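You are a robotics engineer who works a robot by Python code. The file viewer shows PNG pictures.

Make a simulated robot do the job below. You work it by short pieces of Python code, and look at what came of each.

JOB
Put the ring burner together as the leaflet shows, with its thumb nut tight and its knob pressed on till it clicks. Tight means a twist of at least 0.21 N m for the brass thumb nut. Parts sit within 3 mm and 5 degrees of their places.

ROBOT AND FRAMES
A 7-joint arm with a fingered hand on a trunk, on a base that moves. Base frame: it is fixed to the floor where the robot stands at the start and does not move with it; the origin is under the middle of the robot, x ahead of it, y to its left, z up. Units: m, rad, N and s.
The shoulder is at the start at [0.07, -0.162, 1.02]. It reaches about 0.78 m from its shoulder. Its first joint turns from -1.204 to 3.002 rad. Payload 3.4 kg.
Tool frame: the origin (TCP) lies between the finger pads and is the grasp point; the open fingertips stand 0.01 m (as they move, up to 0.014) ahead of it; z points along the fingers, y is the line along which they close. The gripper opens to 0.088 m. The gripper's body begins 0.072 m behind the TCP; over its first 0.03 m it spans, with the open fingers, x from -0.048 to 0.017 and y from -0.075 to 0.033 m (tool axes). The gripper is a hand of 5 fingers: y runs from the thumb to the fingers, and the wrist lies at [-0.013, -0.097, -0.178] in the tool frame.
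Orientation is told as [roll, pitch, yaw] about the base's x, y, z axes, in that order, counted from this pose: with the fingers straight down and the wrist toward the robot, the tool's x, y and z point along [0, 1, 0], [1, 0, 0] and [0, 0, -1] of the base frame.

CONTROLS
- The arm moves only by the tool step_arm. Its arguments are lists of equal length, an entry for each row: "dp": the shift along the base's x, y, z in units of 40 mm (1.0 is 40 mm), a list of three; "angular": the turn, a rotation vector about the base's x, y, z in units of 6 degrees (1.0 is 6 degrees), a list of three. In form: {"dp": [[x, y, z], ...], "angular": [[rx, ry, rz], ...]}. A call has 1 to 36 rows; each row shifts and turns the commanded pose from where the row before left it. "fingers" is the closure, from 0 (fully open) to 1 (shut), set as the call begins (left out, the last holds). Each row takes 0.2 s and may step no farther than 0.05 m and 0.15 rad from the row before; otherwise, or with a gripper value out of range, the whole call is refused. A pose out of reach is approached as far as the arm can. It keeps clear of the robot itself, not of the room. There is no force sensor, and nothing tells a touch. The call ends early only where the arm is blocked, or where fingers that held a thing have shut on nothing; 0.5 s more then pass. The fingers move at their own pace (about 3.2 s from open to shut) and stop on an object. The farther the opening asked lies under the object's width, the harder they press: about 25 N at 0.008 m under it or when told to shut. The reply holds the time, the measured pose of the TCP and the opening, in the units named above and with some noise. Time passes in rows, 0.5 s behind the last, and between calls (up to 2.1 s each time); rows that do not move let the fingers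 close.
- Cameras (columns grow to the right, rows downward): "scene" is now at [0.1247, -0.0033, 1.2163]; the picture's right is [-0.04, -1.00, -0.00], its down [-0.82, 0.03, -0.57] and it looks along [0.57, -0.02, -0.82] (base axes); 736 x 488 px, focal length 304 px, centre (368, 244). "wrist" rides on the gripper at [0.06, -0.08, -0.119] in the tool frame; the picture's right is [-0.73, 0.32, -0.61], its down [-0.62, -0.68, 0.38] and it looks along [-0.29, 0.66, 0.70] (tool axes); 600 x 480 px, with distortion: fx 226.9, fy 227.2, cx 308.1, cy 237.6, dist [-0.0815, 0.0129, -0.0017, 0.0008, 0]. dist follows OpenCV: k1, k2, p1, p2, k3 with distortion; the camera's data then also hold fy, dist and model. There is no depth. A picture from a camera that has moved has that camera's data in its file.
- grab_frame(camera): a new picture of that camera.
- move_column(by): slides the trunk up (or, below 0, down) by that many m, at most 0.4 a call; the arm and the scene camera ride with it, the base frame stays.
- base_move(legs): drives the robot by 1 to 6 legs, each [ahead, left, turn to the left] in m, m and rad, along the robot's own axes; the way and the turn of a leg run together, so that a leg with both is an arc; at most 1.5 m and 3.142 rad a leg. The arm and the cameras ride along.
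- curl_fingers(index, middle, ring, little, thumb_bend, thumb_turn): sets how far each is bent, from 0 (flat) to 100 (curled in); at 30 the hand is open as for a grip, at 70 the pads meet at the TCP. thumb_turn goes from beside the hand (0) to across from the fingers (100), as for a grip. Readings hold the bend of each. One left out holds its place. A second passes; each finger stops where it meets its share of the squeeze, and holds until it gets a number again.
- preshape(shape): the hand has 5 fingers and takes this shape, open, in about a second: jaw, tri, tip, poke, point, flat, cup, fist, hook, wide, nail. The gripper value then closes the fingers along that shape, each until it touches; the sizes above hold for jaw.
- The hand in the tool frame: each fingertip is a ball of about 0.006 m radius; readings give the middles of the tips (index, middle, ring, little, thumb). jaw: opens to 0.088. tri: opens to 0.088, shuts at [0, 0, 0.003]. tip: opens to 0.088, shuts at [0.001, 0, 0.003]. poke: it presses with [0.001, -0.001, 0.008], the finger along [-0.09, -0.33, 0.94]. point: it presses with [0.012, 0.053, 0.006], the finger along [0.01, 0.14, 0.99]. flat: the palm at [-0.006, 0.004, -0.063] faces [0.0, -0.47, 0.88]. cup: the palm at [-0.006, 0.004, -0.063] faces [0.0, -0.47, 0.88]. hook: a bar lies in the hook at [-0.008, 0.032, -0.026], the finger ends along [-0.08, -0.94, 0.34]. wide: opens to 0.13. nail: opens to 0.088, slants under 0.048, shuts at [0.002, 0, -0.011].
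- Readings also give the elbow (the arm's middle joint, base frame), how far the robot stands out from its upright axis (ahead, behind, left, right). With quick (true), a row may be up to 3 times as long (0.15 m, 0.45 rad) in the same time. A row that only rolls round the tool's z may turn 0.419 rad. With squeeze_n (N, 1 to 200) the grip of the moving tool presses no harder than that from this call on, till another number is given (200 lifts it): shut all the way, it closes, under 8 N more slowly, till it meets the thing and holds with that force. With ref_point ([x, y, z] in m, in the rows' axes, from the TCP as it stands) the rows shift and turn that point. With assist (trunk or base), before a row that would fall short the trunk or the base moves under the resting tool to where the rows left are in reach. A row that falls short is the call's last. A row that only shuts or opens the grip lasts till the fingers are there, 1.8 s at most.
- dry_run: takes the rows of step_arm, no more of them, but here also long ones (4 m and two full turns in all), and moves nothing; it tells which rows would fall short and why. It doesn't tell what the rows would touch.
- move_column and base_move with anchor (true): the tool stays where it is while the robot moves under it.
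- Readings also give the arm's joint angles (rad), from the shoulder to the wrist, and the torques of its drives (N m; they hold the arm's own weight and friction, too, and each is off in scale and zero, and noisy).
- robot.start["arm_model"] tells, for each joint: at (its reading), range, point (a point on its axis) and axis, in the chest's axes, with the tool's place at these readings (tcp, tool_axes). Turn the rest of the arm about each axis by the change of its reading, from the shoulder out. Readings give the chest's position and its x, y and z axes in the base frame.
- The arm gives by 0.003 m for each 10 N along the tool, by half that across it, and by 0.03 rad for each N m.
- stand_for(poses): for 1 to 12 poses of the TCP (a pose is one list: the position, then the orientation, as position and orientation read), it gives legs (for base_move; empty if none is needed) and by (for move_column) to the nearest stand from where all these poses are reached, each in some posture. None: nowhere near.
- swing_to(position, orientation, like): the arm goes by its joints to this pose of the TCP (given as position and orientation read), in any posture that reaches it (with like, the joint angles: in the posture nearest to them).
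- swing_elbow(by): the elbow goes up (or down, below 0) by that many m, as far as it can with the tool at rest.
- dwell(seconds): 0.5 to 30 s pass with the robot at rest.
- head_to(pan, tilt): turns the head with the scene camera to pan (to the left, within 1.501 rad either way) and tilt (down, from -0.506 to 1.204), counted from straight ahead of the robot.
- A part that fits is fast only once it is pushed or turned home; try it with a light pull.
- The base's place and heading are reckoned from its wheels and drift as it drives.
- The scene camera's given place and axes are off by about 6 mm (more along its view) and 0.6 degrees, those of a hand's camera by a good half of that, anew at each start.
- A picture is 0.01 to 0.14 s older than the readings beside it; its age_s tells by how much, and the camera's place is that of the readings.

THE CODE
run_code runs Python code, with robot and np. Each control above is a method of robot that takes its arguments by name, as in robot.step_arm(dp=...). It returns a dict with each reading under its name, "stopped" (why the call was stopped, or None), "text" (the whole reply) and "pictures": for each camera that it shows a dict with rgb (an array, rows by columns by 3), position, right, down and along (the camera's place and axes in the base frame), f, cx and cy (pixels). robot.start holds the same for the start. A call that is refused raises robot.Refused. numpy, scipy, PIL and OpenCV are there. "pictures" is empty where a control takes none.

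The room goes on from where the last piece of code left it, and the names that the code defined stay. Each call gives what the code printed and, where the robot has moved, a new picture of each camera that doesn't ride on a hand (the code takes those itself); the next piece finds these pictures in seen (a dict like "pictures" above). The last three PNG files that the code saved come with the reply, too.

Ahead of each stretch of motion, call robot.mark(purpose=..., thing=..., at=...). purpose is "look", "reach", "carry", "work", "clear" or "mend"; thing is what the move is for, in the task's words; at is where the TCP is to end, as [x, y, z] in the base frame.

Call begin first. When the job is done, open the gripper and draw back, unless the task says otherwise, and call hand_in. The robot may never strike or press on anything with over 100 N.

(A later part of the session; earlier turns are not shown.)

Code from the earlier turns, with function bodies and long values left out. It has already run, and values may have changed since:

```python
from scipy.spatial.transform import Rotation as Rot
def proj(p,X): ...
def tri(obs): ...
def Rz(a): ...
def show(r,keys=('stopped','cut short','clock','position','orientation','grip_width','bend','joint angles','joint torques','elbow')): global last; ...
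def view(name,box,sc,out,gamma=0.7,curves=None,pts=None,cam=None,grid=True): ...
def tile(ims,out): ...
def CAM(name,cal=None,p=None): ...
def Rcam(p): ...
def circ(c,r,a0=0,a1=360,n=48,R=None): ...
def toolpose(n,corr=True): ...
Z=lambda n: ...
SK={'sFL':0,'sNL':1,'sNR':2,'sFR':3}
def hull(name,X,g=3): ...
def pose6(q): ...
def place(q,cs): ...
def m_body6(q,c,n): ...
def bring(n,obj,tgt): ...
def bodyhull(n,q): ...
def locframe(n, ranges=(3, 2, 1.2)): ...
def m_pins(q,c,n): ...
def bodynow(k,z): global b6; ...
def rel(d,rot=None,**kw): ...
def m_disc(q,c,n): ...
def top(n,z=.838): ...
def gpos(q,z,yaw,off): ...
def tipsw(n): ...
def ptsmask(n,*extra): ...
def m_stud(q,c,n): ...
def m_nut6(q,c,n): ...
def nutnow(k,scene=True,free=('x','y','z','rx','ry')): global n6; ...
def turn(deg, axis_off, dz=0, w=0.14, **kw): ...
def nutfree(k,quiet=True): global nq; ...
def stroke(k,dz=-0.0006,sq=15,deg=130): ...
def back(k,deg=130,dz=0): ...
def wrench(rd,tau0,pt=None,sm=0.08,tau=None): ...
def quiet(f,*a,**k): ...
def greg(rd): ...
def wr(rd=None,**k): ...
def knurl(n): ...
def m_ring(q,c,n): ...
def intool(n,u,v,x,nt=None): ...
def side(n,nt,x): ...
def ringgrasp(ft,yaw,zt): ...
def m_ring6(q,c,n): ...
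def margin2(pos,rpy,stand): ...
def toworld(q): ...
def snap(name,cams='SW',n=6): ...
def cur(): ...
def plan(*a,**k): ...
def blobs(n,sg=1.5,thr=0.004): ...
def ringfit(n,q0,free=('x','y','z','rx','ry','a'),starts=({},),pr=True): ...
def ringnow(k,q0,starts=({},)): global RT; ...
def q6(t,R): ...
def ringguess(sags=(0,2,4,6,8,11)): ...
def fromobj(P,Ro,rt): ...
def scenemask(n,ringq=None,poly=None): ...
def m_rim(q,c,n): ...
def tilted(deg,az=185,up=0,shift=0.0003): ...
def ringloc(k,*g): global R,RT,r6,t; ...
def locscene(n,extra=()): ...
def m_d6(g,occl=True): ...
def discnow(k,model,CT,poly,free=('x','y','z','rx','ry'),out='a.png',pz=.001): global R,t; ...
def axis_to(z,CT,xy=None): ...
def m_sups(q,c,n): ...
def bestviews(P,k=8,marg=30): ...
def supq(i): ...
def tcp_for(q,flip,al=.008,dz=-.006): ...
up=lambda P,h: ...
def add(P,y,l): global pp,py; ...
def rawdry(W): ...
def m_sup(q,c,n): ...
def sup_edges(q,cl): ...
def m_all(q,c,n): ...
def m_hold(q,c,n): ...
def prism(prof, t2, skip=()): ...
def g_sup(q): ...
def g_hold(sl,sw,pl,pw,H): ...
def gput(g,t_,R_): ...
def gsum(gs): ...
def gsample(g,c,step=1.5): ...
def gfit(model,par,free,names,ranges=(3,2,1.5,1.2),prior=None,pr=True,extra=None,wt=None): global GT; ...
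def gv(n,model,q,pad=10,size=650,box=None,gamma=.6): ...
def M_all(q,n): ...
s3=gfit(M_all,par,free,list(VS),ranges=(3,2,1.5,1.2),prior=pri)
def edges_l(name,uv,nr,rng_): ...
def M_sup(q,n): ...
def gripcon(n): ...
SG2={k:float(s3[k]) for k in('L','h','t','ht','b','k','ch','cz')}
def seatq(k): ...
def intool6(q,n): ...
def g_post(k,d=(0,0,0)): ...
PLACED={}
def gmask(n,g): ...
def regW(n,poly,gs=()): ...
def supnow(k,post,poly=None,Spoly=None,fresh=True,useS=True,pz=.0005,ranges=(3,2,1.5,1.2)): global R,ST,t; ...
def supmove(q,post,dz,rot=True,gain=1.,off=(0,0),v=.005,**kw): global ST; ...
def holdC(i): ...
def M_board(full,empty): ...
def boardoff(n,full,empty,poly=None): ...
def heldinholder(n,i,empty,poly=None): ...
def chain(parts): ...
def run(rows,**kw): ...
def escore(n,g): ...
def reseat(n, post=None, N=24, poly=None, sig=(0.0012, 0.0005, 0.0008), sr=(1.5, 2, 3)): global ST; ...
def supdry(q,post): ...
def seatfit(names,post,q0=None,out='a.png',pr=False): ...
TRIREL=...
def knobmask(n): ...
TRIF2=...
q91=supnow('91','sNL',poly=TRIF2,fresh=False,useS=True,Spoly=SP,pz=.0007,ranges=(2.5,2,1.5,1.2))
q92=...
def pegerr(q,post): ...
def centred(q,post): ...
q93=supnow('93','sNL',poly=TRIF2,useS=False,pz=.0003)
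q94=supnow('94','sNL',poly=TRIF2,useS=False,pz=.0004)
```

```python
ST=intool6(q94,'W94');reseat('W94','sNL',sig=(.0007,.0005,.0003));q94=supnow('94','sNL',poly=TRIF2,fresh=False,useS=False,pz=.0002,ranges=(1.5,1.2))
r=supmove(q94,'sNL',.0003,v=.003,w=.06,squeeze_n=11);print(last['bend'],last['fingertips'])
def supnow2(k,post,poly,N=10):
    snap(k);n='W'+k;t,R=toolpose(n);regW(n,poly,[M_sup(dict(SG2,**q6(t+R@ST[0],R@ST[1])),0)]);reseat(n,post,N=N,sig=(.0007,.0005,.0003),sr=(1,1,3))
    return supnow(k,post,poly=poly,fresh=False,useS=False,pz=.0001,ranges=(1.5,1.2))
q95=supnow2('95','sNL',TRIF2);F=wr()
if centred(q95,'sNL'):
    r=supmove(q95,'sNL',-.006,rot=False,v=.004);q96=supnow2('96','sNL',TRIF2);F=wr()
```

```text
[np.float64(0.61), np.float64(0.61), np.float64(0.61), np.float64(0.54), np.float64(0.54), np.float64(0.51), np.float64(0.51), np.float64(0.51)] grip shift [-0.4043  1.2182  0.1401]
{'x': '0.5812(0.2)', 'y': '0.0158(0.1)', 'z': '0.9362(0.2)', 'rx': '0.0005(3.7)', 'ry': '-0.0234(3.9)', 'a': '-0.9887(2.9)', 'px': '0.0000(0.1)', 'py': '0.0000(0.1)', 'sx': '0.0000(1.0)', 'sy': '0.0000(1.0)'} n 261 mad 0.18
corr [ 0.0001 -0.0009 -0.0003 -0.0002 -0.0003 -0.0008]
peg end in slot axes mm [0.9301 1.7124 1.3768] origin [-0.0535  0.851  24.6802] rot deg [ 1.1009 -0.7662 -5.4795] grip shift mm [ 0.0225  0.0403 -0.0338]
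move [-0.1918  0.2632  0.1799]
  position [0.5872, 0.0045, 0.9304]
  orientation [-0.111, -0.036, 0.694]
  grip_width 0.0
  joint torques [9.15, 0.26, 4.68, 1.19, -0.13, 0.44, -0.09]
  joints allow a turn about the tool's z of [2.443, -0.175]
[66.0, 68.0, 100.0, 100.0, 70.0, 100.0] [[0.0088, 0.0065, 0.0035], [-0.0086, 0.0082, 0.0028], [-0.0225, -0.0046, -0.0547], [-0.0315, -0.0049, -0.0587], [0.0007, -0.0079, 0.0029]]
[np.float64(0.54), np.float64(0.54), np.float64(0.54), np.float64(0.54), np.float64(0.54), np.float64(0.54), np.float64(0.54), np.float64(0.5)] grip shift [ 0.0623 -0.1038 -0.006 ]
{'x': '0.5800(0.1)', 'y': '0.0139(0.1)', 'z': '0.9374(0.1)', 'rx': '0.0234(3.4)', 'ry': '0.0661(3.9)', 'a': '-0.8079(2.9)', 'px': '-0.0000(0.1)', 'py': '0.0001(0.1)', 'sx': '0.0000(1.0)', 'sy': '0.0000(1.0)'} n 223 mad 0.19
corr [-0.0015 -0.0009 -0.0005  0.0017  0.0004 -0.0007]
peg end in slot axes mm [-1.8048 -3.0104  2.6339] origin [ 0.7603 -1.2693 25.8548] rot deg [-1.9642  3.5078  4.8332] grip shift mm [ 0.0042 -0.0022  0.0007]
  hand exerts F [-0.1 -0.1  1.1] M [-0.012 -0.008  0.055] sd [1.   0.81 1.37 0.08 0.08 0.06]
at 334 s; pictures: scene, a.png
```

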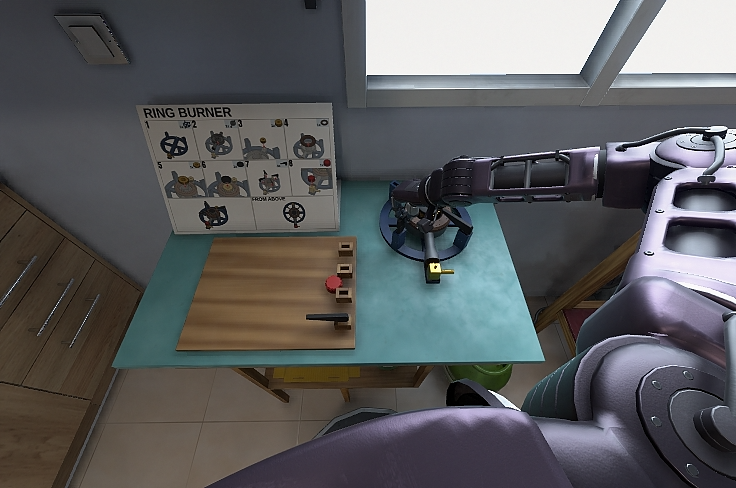

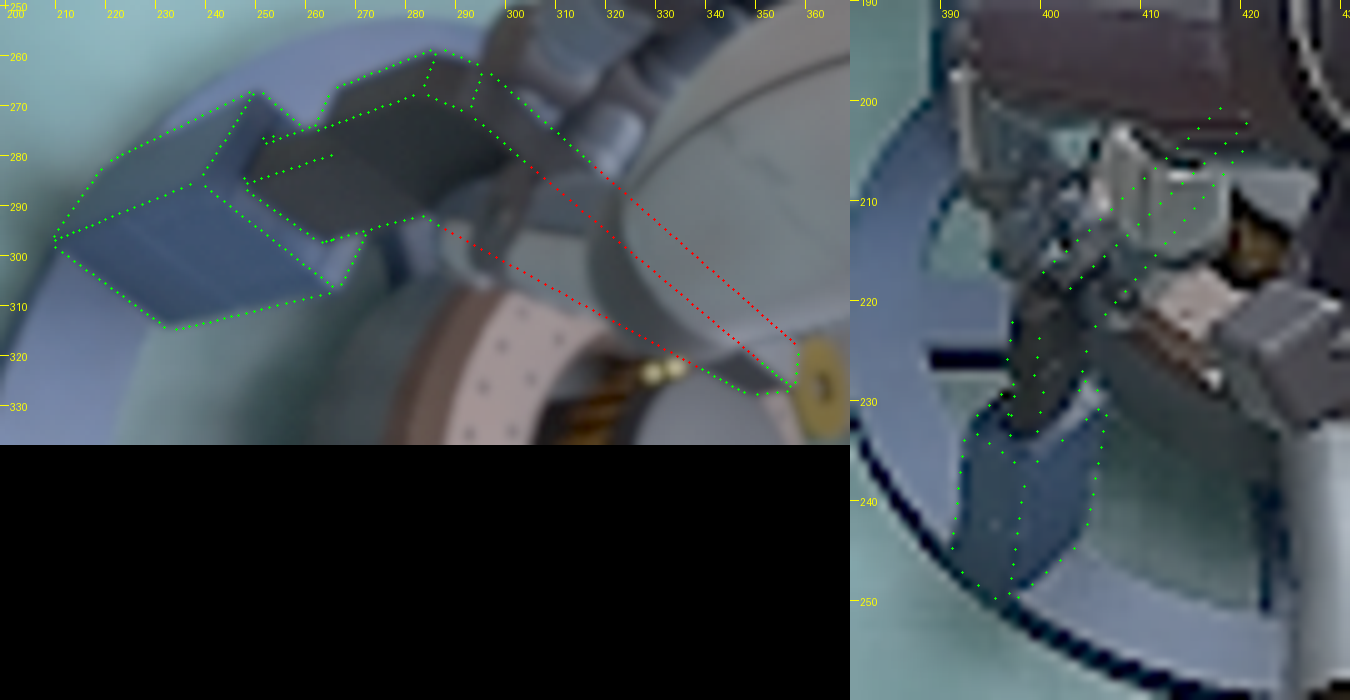

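```python
ST=intool6(q95,'W95')
r=robot.dwell(seconds=0.8);show(r,('bend','fingertips','clock'))
q96=supnow2('96','sNL',TRIF2)
```

```text
clock 334.6
  bend [67.0, 68.0, 100.0, 100.0, 70.0, 100.0]
  fingertips [[0.0088, 0.0065, 0.0035], [-0.0073, 0.0083, 0.0031], [-0.0225, -0.0046, -0.0547], [-0.0315, -0.0049, -0.0587], [0.0007, -0.0079, 0.0029]]
[np.float64(0.54), np.float64(0.54), np.float64(0.54), np.float64(0.54), np.float64(0.54), np.float64(0.54), np.float64(0.54), np.float64(0.51)] grip shift [-0.0741  0.2096 -0.1227]
{'x': '0.5797(0.1)', 'y': '0.0135(0.1)', 'z': '0.9378(0.1)', 'rx': '0.0258(3.3)', 'ry': '0.0844(4.6)', 'a': '-0.7612(3.0)', 'px': '0.0001(0.1)', 'py': '0.0001(0.1)', 'sx': '0.0000(1.0)', 'sy': '0.0000(1.0)'} n 221 mad 0.18
corr [-0.0016 -0.0009 -0.0007  0.0017  0.0005 -0.0001]
peg end in slot axes mm [-2.3575 -4.2217  3.034 ] origin [ 0.847  -1.8878 26.1912] rot deg [-2.558   4.3639  7.4865] grip shift mm [ 0.005   0.0187 -0.0143]
at 335 s; pictures: scene, a.png
```

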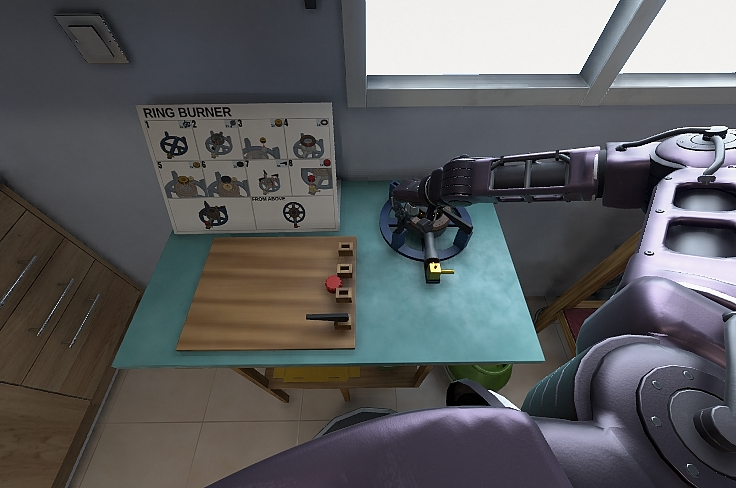

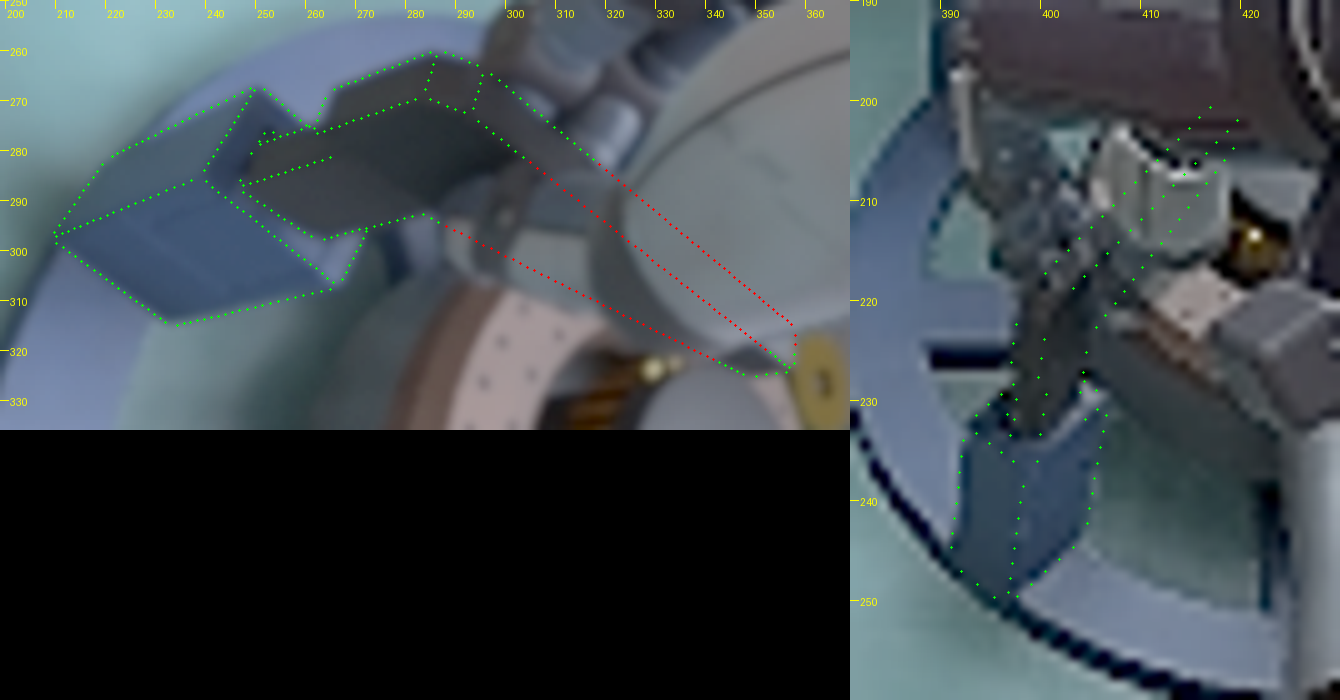

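```python
def inhand(st): return 'o %s rot %s'%((1e3*st[0]).round(1),np.degrees(Rot.from_matrix(np.diag([-1,1,-1])@st[1]).as_rotvec()).round(1))
ST=intool6(q96,'W96');print(inhand(ST))
for k in('96a','96b'):
    r=robot.dwell(seconds=0.5);show(r,('bend','fingertips','clock'))
    qq=supnow2(k,'sNL',TRIF2,N=5);ST=intool6(qq,'W'+k);print(inhand(ST))
tile([view('W'+k,(270,215,370,315),5,None,gamma=.5) for k in('90','93','94')],'b.png');tile([view('W'+k,(270,215,370,315),5,None,gamma=.5) for k in('95','96','96b')],'c.png')
```

```text
o [ 8.6 -0.9 -8.7] rot [-4.3 10.9  6.6]
  clock 335.1
  bend [67.0, 68.0, 100.0, 100.0, 70.0, 100.0]
  fingertips [[0.008, 0.0064, 0.0042], [-0.0073, 0.0083, 0.0031], [-0.0225, -0.0046, -0.0547], [-0.0315, -0.0049, -0.0587], [0.0007, -0.0079, 0.0029]]
[np.float64(0.53), np.float64(0.53), np.float64(0.53), np.float64(0.53), np.float64(0.5)] grip shift [-0.2067  0.0652 -0.1678]
{'x': '0.5796(0.1)', 'y': '0.0132(0.1)', 'z': '0.9381(0.1)', 'rx': '0.0256(3.5)', 'ry': '0.0877(4.8)', 'a': '-0.7519(3.1)', 'px': '0.0000(0.1)', 'py': '0.0001(0.1)', 'sx': '0.0000(1.0)', 'sy': '0.0000(1.0)'} n 218 mad 0.2
corr [-0.0019 -0.0008 -0.0007  0.0007 -0.0006  0.0002]
peg end in slot axes mm [-2.2836 -4.5544  3.3462] origin [ 1.0136 -2.0906 26.4905] rot deg [-2.6887  4.4978  8.018 ] grip shift mm [ 0.0014 -0.0006 -0.0161]
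o [ 8.3 -1.  -8.9] rot [-4.4 11.1  7.1]
  clock 335.6
  bend [67.0, 68.0, 100.0, 100.0, 70.0, 100.0]
  fingertips [[0.008, 0.0064, 0.0042], [-0.0073, 0.0083, 0.0031], [-0.0225, -0.0046, -0.0547], [-0.0315, -0.0049, -0.0587], [0.0007, -0.0079, 0.0029]]
[np.float64(0.54), np.float64(0.54), np.float64(0.54), np.float64(0.54), np.float64(0.54)] grip shift [ 0.0638  0.0666 -0.0951]
{'x': '0.5796(0.1)', 'y': '0.0132(0.1)', 'z': '0.9381(0.1)', 'rx': '0.0260(3.5)', 'ry': '0.0882(4.7)', 'a': '-0.7518(3.1)', 'px': '-0.0000(0.1)', 'py': '0.0002(0.1)', 'sx': '0.0000(1.0)', 'sy': '0.0000(1.0)'} n 218 mad 0.19
corr [-0.0018 -0.0009 -0.0008  0.001  -0.0004  0.0006]
peg end in slot axes mm [-2.2743 -4.5872  3.3476] origin [ 1.0504 -2.1192 26.4899] rot deg [-2.6913  4.5312  8.0226] grip shift mm [ 0.007   0.0081 -0.0101]
o [ 8.4 -1.1 -9. ] rot [-4.4 11.1  7.1]
at 336 s; pictures: scene, a.png, b.png, c.png
```

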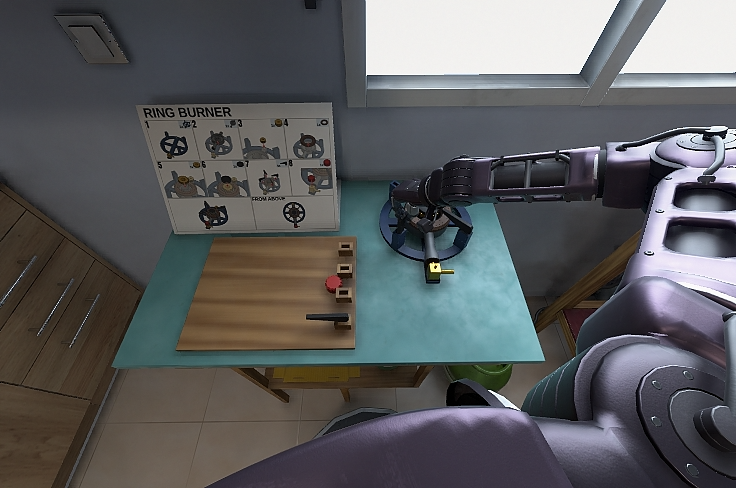

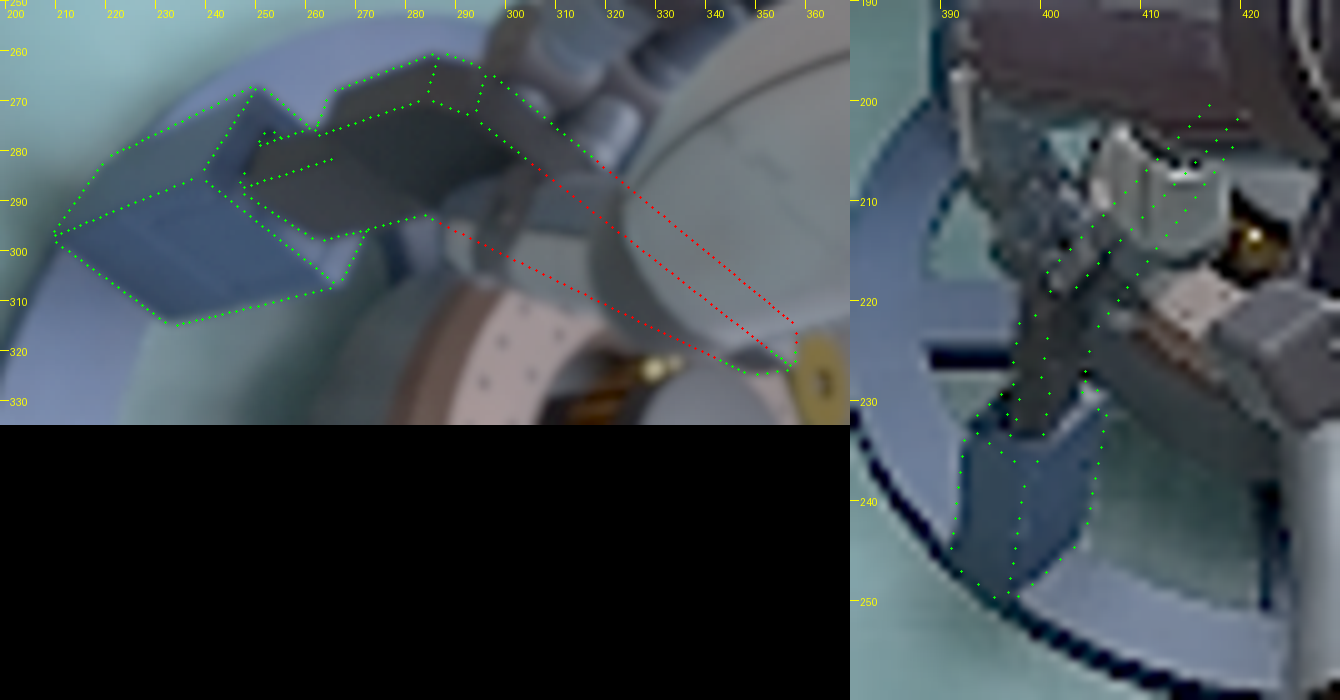

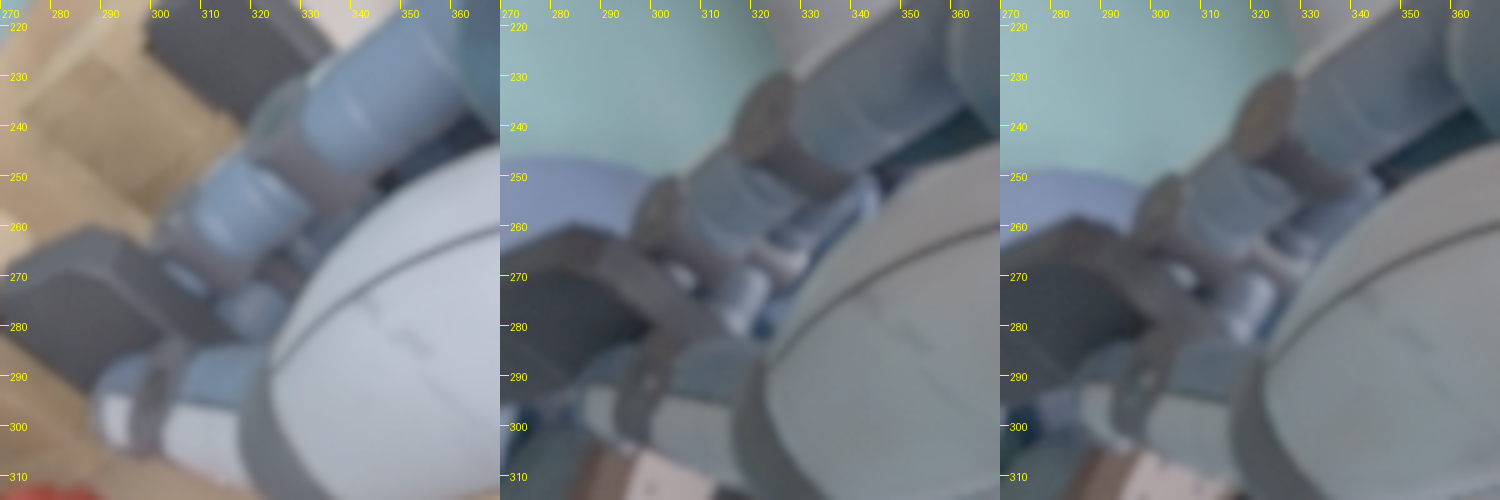

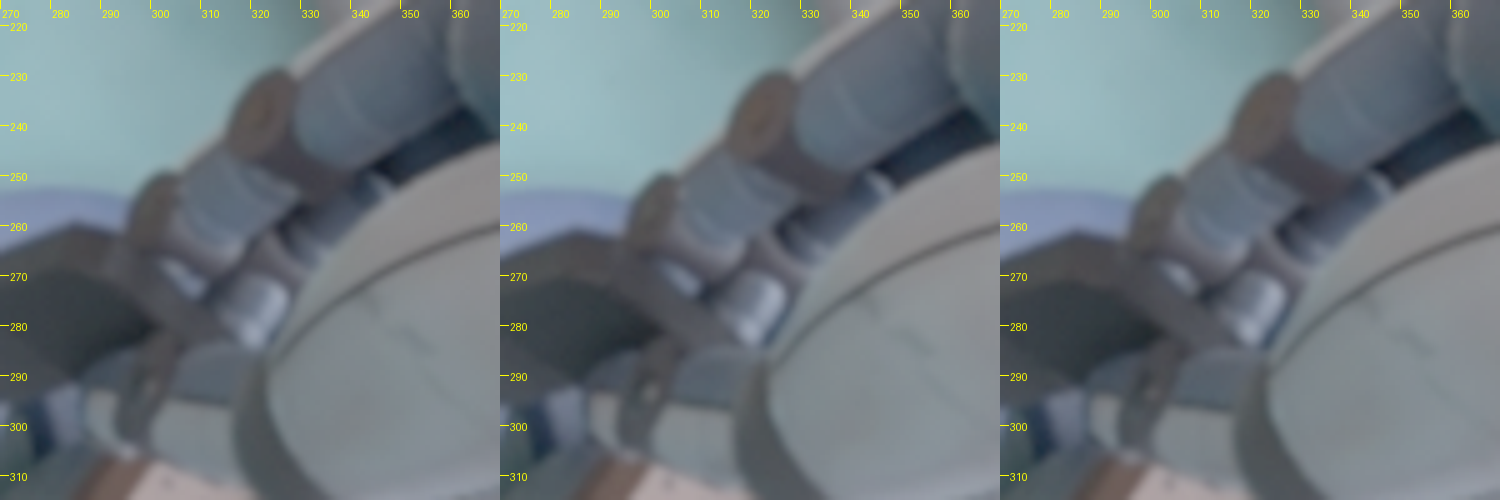

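```python
lastW='W96b'
if supdry(qq,'sNL'):
    r=supmove(qq,'sNL',-.001,v=.003,w=.06);print(last['bend'],last['fingertips'])
    q97=supnow2('97','sNL',TRIF2,N=6);F=wr();print(inhand(intool6(q97,'W97')))
    if centred(q97,'sNL'):
        r=supmove(q97,'sNL',-.006,rot=False,v=.004);q98=supnow2('98','sNL',TRIF2,N=6);F=wr();print(inhand(intool6(q98,'W98')))
```

```text
9 every row is in reach
fingertips at the last pose, as now bent (base frame): [[0.587, 0.015, 0.894], [0.596, 0.003, 0.898], [0.584, -0.009, 0.957], [0.587, -0.017, 0.962], [0.579, 0.002, 0.896]]
move [ 0.4915  1.1732 -0.007 ]
  position [0.5872, 0.0063, 0.9301]
  orientation [-0.189, -0.083, 0.564]
  grip_width 0.0
  joint torques [8.56, 0.97, 4.83, 1.44, -0.39, 0.16, -0.03]
  joints allow a turn about the tool's z of [0.698, -0.524]
[67.0, 68.0, 100.0, 100.0, 70.0, 100.0] [[0.008, 0.0064, 0.0042], [-0.0073, 0.0083, 0.0031], [-0.0225, -0.0046, -0.0547], [-0.0315, -0.0049, -0.0587], [0.0007, -0.0079, 0.0029]]
[np.float64(0.54), np.float64(0.54), np.float64(0.54), np.float64(0.54), np.float64(0.54), np.float64(0.52)] grip shift [0.011  0.0094 0.0089]
{'x': '0.5804(0.1)', 'y': '0.0158(0.1)', 'z': '0.9373(0.1)', 'rx': '-0.0025(3.4)', 'ry': '-0.0019(4.2)', 'a': '-0.8860(3.0)', 'px': '0.0001(0.1)', 'py': '-0.0001(0.1)', 'sx': '0.0000(1.0)', 'sy': '0.0000(1.0)'} n 227 mad 0.16
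corr [-0.0003 -0.0006  0.0006  0.0012  0.0017  0.0017]
peg end in slot axes mm [-0.3251  0.1767  2.4103] origin [-0.7769  0.1777 25.7293] rot deg [-0.0043 -0.1812  0.401 ] grip shift mm [-0.0148 -0.0155 -0.0056]
  hand exerts F [ 0.3 -0.2  1.5] M [-0.028 -0.037 -0.022] sd [0.98 0.72 1.23 0.08 0.08 0.07]
o [ 8.4 -1.1 -9. ] rot [-4.3 10.9  7.1]
move [ 0.0662 -0.3641 -6.    ]
  position [0.5863, 0.0057, 0.9257]
  orientation [-0.19, -0.084, 0.568]
  grip_width 0.0
  joint torques [8.63, 1.71, 4.75, 1.28, -0.4, 0.19, -0.07]
  joints allow a turn about the tool's z of [0.698, -0.524]
[np.float64(0.55), np.float64(0.55), np.float64(0.54), np.float64(0.54), np.float64(0.54), np.float64(0.54)] grip shift [0.1966 0.1488 0.0276]
{'x': '0.5802(0.1)', 'y': '0.0157(0.1)', 'z': '0.9317(0.1)', 'rx': '-0.0016(3.9)', 'ry': '0.0168(6.3)', 'a': '-0.8813(3.1)', 'px': '0.0000(0.1)', 'py': '-0.0001(0.1)', 'sx': '0.0000(1.0)', 'sy': '0.0000(1.0)'} n 227 mad 0.19
corr [-0.0009  0.0002  0.0005  0.      0.0008 -0.0004]
peg end in slot axes mm [-0.8423 -0.5633 -3.1419] origin [-0.696   0.1071 20.1743] rot deg [-0.8013  0.5375  0.6736] grip shift mm [0.0123 0.0066 0.0038]
  hand exerts F [ 0.7 -0.4  1.2] M [-0.003 -0.024  0.046] sd [0.99 0.72 1.24 0.08 0.08 0.07]
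o [ 8.4 -1.2 -9.1] rot [-5.  11.6  7.3]
at 338 s; pictures: scene, a.png
```

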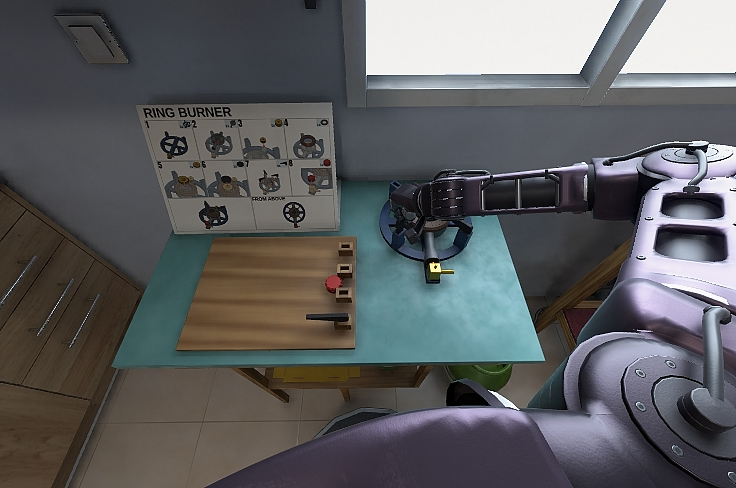

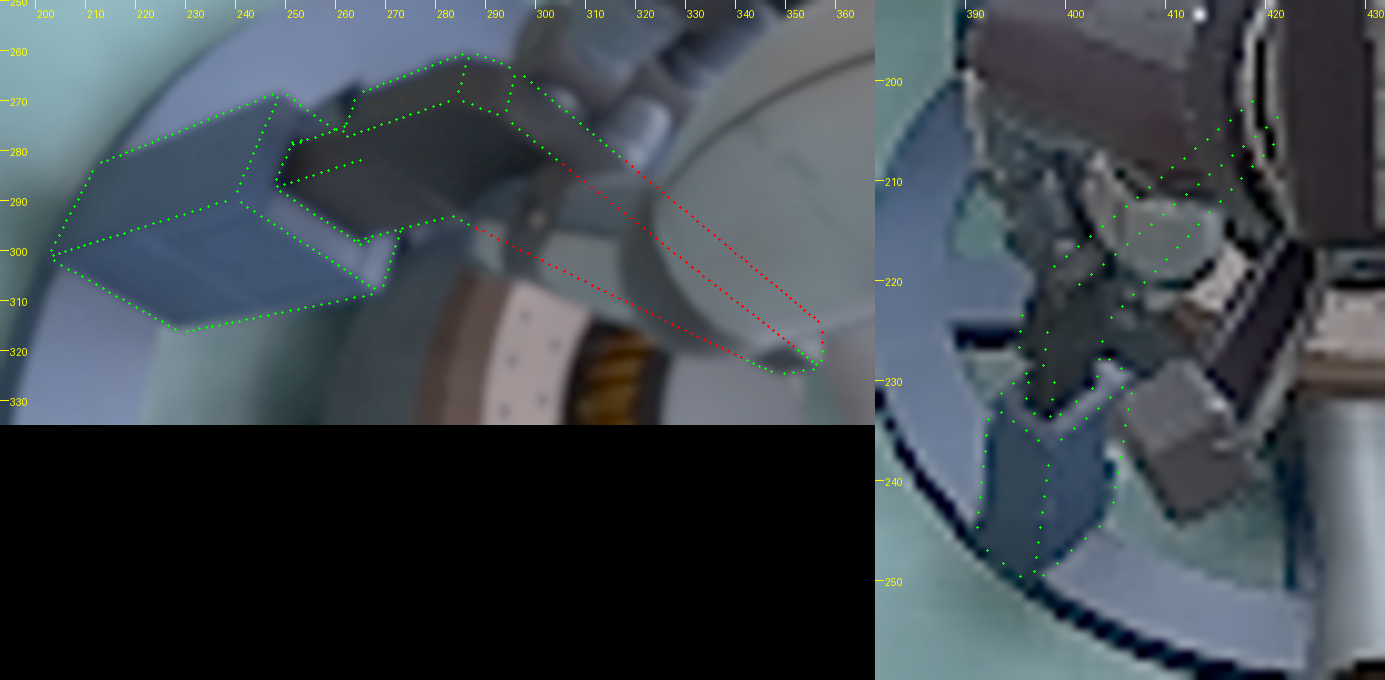

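```python
r=supmove(q98,'sNL',-.011,rot=False,gain=.5,v=.005);q99=supnow2('99','sNL',TRIF2,N=4);F=wr()
if F[2]>-2.0 and not r['stopped'] and q99['z']<.9225:
    dz=.9105-q99['z']-.0025;print('rest',dz)
    robot.mark(purpose='work',thing='pan support',at=up(cur()[0],dz).tolist())
    r=supmove(q99,'sNL',dz,rot=False,gain=.3,v=.004);q100=supnow('100','sNL',poly=TRIF2,useS=False,pz=.001);F=wr();seatfit(['W100'],'sNL',q100,out='b.png')
```

```text
move [  0.4835  -0.1515 -11.    ]
  position [0.5863, 0.0058, 0.9134]
  orientation [-0.189, -0.083, 0.565]
  grip_width 0.0
  joint torques [8.61, 1.33, 4.54, 1.04, -0.41, 0.25, -0.04]
  joints allow a turn about the tool's z of [0.698, -0.524]
[np.float64(0.51), np.float64(0.51), np.float64(0.51), np.float64(0.51)] grip shift [ 0.0788  0.1421 -0.0353]
{'x': '0.5797(0.1)', 'y': '0.0153(0.1)', 'z': '0.9206(0.1)', 'rx': '-0.0082(6.0)', 'ry': '0.0304(8.0)', 'a': '-0.8790(3.0)', 'px': '0.0001(0.1)', 'py': '-0.0002(0.1)', 'sx': '0.0000(1.0)', 'sy': '0.0000(1.0)'} n 192 mad 0.19
corr [-0.0006  0.0002 -0.0007  0.0009  0.0006  0.0012]
peg end in slot axes mm [ -1.2177  -1.9161 -14.2385] origin [-0.9096 -0.5378  9.0619] rot deg [-1.6453  0.7375  0.8095] grip shift mm [ 0.0101  0.0044 -0.0017]
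  hand exerts F [ 2.4  0.7 -1. ] M [-0.003 -0.019  0.024] sd [1.   0.72 1.27 0.08 0.08 0.07]
rest -0.012628502306174237
move [  0.6768   0.0759 -12.6285]
  position [0.5874, 0.0052, 0.9037]
  orientation [-0.191, -0.086, 0.568]
  grip_width 0.0
  joint torques [7.13, 1.89, 3.37, 0.09, -0.28, -0.18, -0.1]
  joints allow a turn about the tool's z of [1.92, -0.524]
{'x': '0.5804(0.5)', 'y': '0.0153(0.2)', 'z': '0.9111(0.5)', 'rx': '0.0154(10.9)', 'ry': '0.0081(12.3)', 'a': '-0.8801(4.1)', 'px': '0.0002(0.1)', 'py': '-0.0004(0.1)', 'sx': '0.0000(1.0)', 'sy': '0.0000(1.0)'} n 195 mad 0.17
corr [-0.0001 -0.0009  0.0011  0.0017  0.0007  0.0032]
peg end in slot axes mm [ -1.1534   0.202  -23.7592] origin [-0.6329  0.0367 -0.4412] rot deg [0.199  0.9781 0.7389] grip shift mm [-0.269   0.0649 -0.5484]
  hand exerts F [ 3.7 -0.6 -4.9] M [-0.012 -0.017  0.016] sd [1.02 0.73 1.3  0.08 0.08 0.07]
sNL ['W100'] origin mm [-0.3566  0.3887 -0.7131] rot deg [-0.414   0.5458  0.4938]
at 340 s; pictures: scene, a.png, b.png
```

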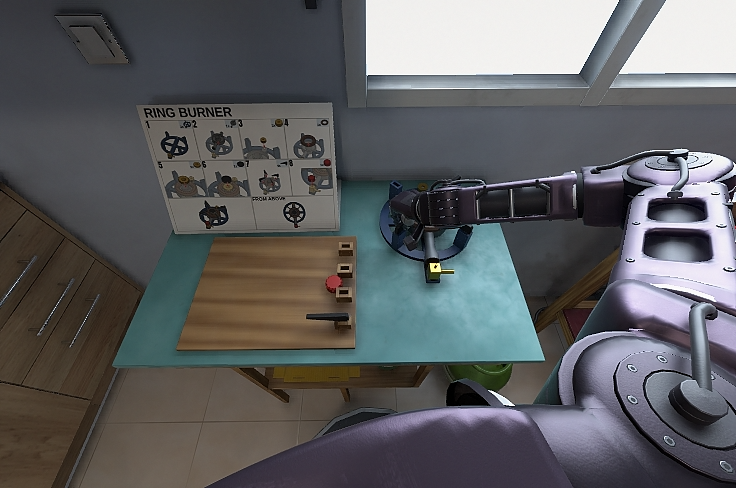

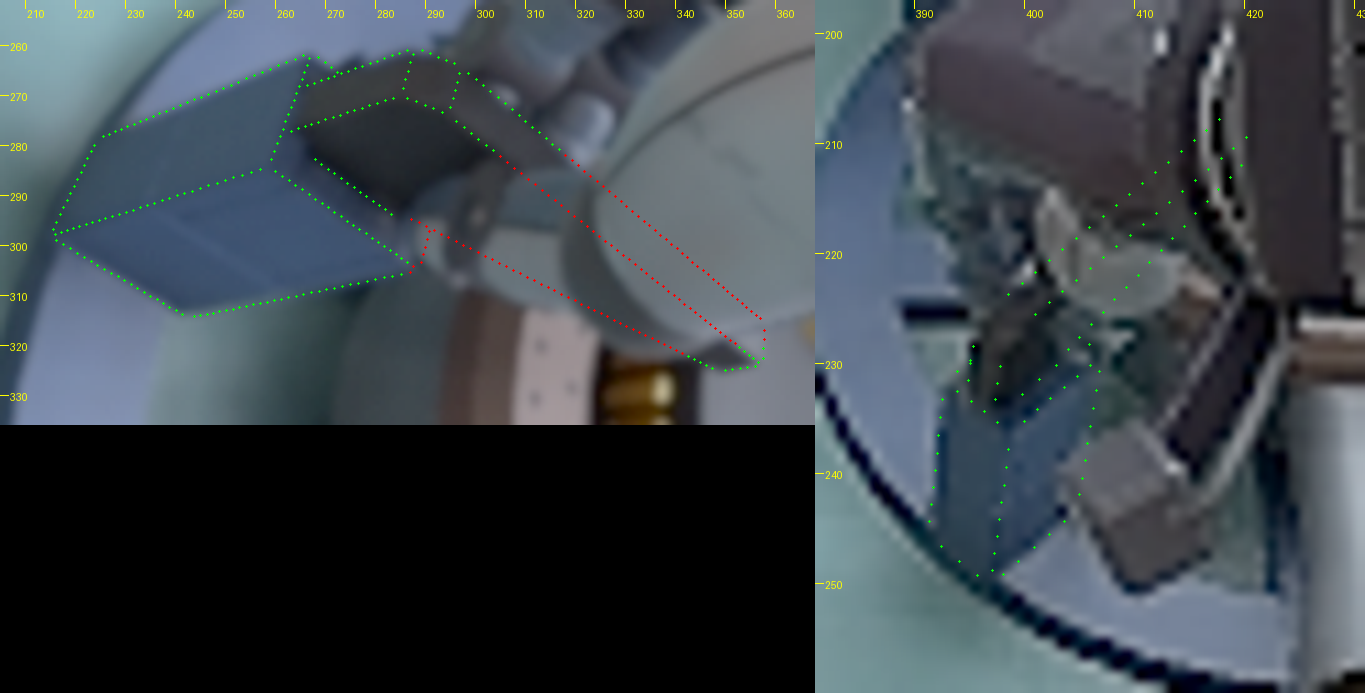

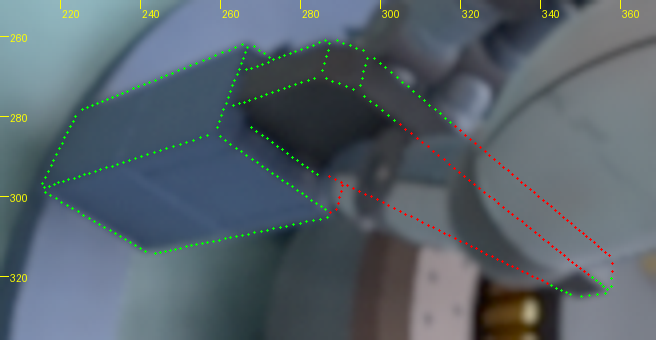

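```python
t,R=cur();robot.mark(purpose='clear',thing='pan support',at=up(t,.04).tolist())
r=robot.step_arm(**Z(1),fingers=0.72);show(r,('stopped','grip_width','position'))
snap('101');PLACED['sNL']=dict(seatq('sNL'),z=.9105);regW('W101',TRIREL);qq=seatfit(['W101'],'sNL',out='c.png')
top_=tri([(CAM('W91'),486.5,80),(CAM('S70'),332,98.5)]);bot_=tri([(CAM('W91'),244,179.5),(CAM('W81'),276,244.5),(CAM('S70'),339,229.5)]);print(top_,bot_)
ims=[]
for k in('73','89','100','84'):
    t,R=toolpose('W'+k);C=t+R@[.06,-.08,-.119];u,v=proj(CAM('S'+k),C)[0].astype(int);c=CAM('S'+k)
    ims.append(view('S'+k,(u-28,v-28,u+28,v+28),8,None,curves=[C[None],circ(C,.02,R=Rcam(c))]))
tile(ims[:2],'a.png');tile(ims[2:],'b.png')
```

```text
position [0.5886, 0.0047, 0.9011]
  grip_width 0.0239
  joints allow a turn about the tool's z of [1.92, -0.524]
sNL ['W101'] origin mm [-0.6056  0.3044 -0.366 ] rot deg [-0.3907 -0.3848  0.4627]
(array([0.7929, 0.1441, 1.0848]), [0.0012, 0.0012]) (array([0.6475, 0.1574, 0.819 ]), [0.0007, 0.0002, 0.0007])
at 342 s; pictures: scene, c.png, a.png, b.png
```

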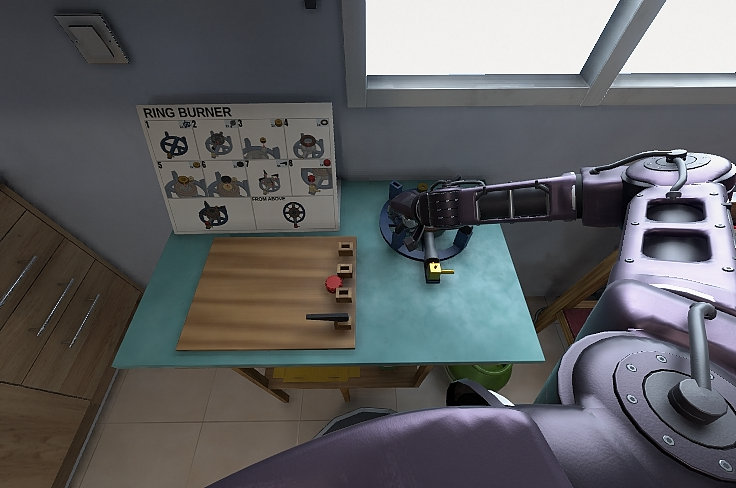

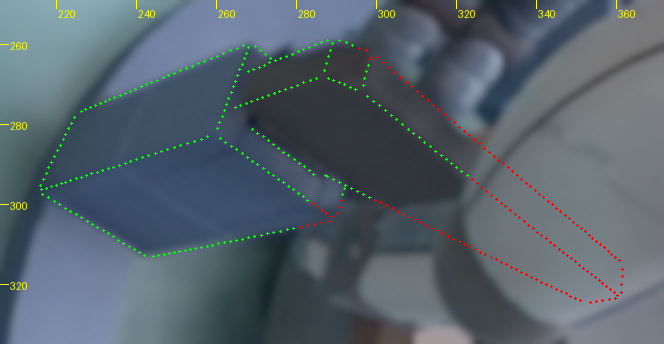

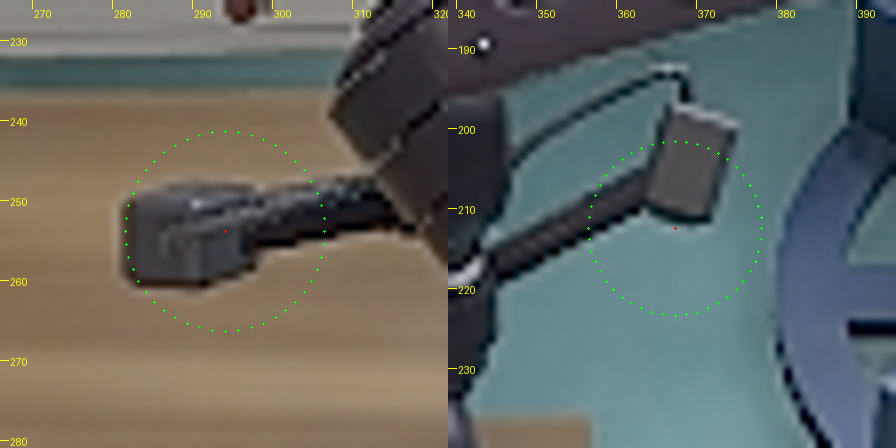

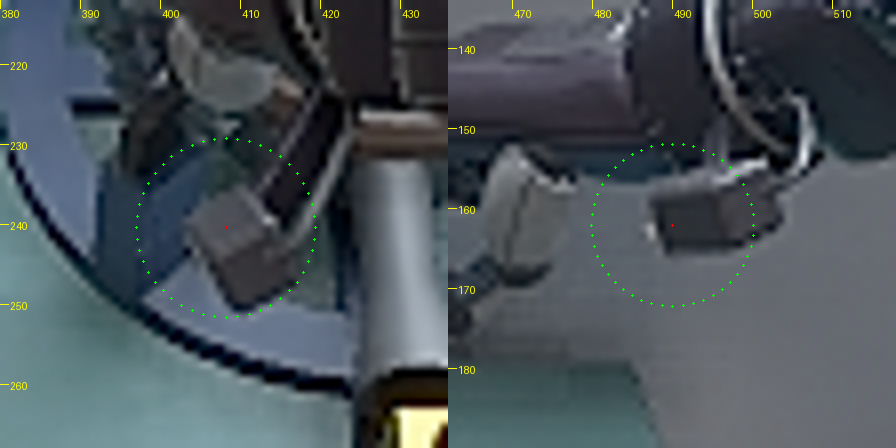

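```python
G=holdC(1)+Rz(s3['ah'])@[.011,0,.0165]
Rg=Rz(s3['ah'])@Rot.from_rotvec([0,.05,0]).as_matrix()@np.diag([-1,1,-1.])
robot.mark(purpose='reach',thing='pan support',at=G.tolist())
t,R=cur()
r=run(chain([([(up(t,.04),R),(t+[-.015,.015,.055],45),(up(G,.055),165),(up(G,.028),Rg)],dict(v=.03,w=.14,blend=.02))]))
snap('102');locscene('S102');d102=boardoff('W102',[1],[2,3])
def M_placed(q,n): return gsum([M_sup(v,n) for v in PLACED.values()]+[g_post(k) for k in SK])
tile([gv('S102',M_placed,None,size=1000)],'a.png')
```

```text
22 every row is in reach
  clock 346.6
  position [0.3945, 0.1704, 0.9009]
  orientation [0.046, -0.007, 3.038]
  grip_width 0.0239
  bend [59.0, 58.0, 95.0, 96.0, 60.0, 100.0]
  joint angles [1.426, 0.433, -1.976, 1.66, 2.084, -1.227, -1.78]
  joint torques [10.94, 0.24, 3.93, 1.26, 0.4, -0.07, -0.04]
  elbow [0.4549, -0.051, 1.1975]
  joints allow a turn about the tool's z of [1.047, -2.094]
{'dx': '-0.0020(0.0)', 'dy': '-0.0000(0.0)', 'dz': '-0.0013(0.1)'} n 471 mad 0.26
at 347 s; pictures: scene, b.png, a.png
```

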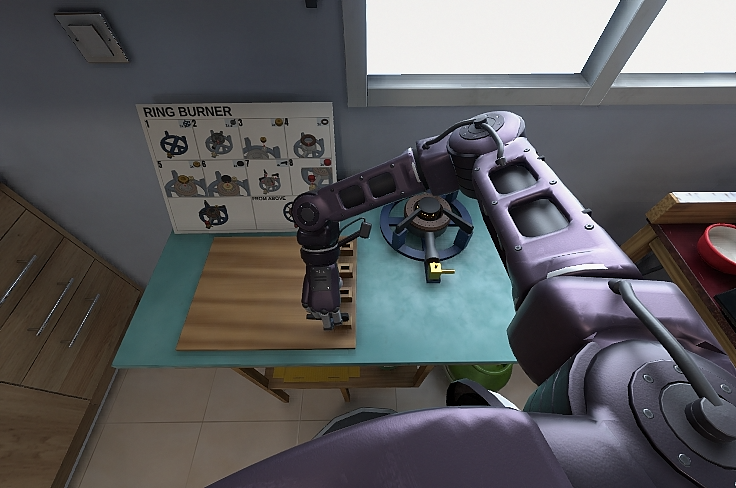

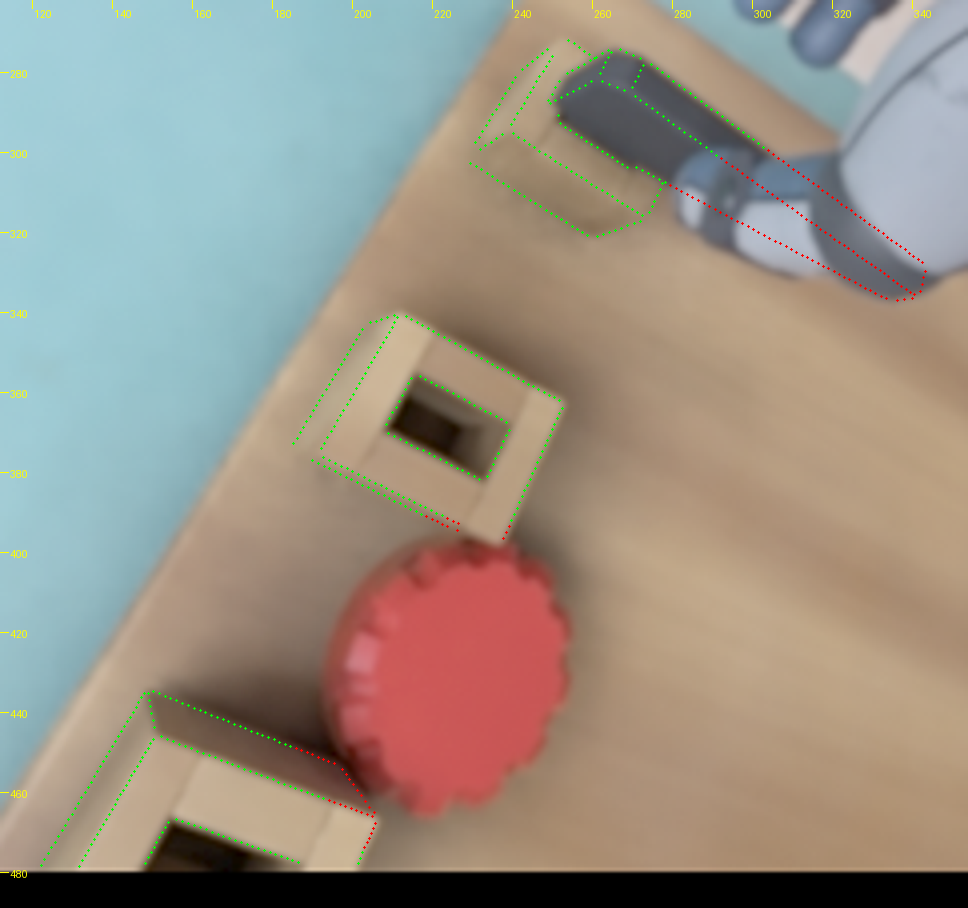

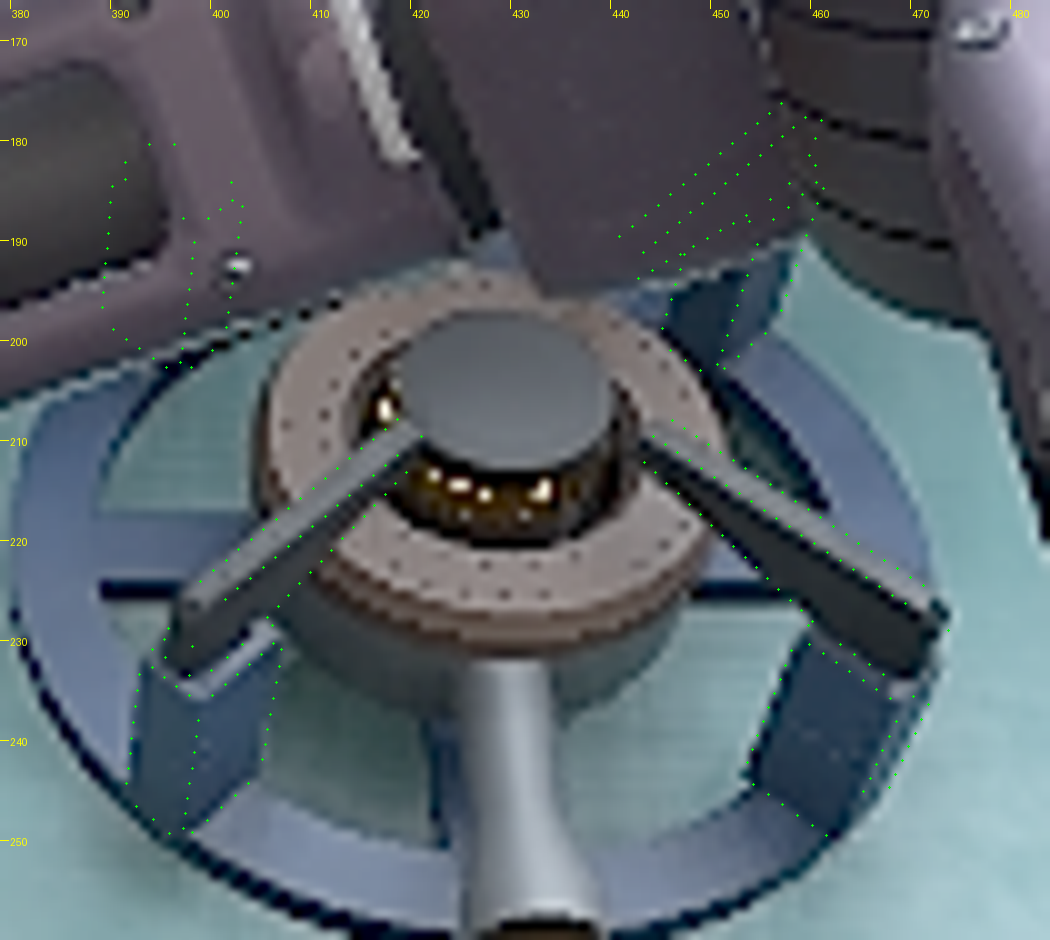

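```python
t,R=toolpose('W102')
G=holdC(1)+d102+Rz(s3['ah'])@[.0125,0,.0165]+R@[0,.0005,0];print(G,G-t)
r=rel(G-t,v=.012,fingers=0.79,quiet=True);F=wr()
if F[2]>-3:
    r=robot.step_arm(**Z(1),fingers=1.0,squeeze_n=12);show(r,('stopped','grip_width','bend','fingertips','position'))
    snap('103');wr()
    ST=heldinholder('W103',1,[2,3],TRIF2);print(inhand(ST))
```

```text
[0.3931 0.1728 0.8711] [ 0.0006  0.0024 -0.0291]
  position [0.3973, 0.1733, 0.8716]
  orientation [0.046, -0.007, 3.036]
  grip_width 0.0164
  joint torques [11.09, -0.48, 4.05, 1.1, 0.5, -0.25, -0.13]
  joints allow a turn about the tool's z of [1.047, -2.094]
  hand exerts F [ 0.2 -0.1  0.9] M [-0.004  0.019  0.056] sd [0.55 0.52 0.84 0.08 0.08 0.05]
  position [0.397, 0.1731, 0.8716]
  grip_width 0.0012
  bend [67.0, 69.0, 98.0, 99.0, 70.0, 100.0]
  fingertips [[0.0071, 0.0076, 0.004], [-0.0078, 0.0075, 0.0033], [-0.0198, -0.0065, -0.0493], [-0.0302, -0.0068, -0.0554], [-0.0005, -0.0076, 0.003]]
  joints allow a turn about the tool's z of [1.047, -2.094]
  hand exerts F [0.7 1.1 0.1] M [-0.01  -0.002  0.009] sd [0.55 0.52 0.84 0.08 0.08 0.05]
{'x': '0.3944(0.2)', 'y': '0.1640(0.2)', 'z': '0.8808(0.3)', 'rx': '-0.0872(4.6)', 'ry': '0.0307(10.6)', 'a': '1.4968(3.0)', 'dx': '-0.0008(0.0)', 'dy': '0.0012(0.0)', 'dz': '0.0003(0.1)'} n 496 mad 0.26
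(array([ 0.0106, -0.0003, -0.0077]), array([[-0.9986,  0.0319, -0.0416],
       [ 0.0325,  0.9994, -0.0131],
       [ 0.0411, -0.0145, -0.999 ]]))
o [10.6 -0.3 -7.7] rot [0.8 2.4 1.8]
at 349 s; pictures: scene, c.png
```

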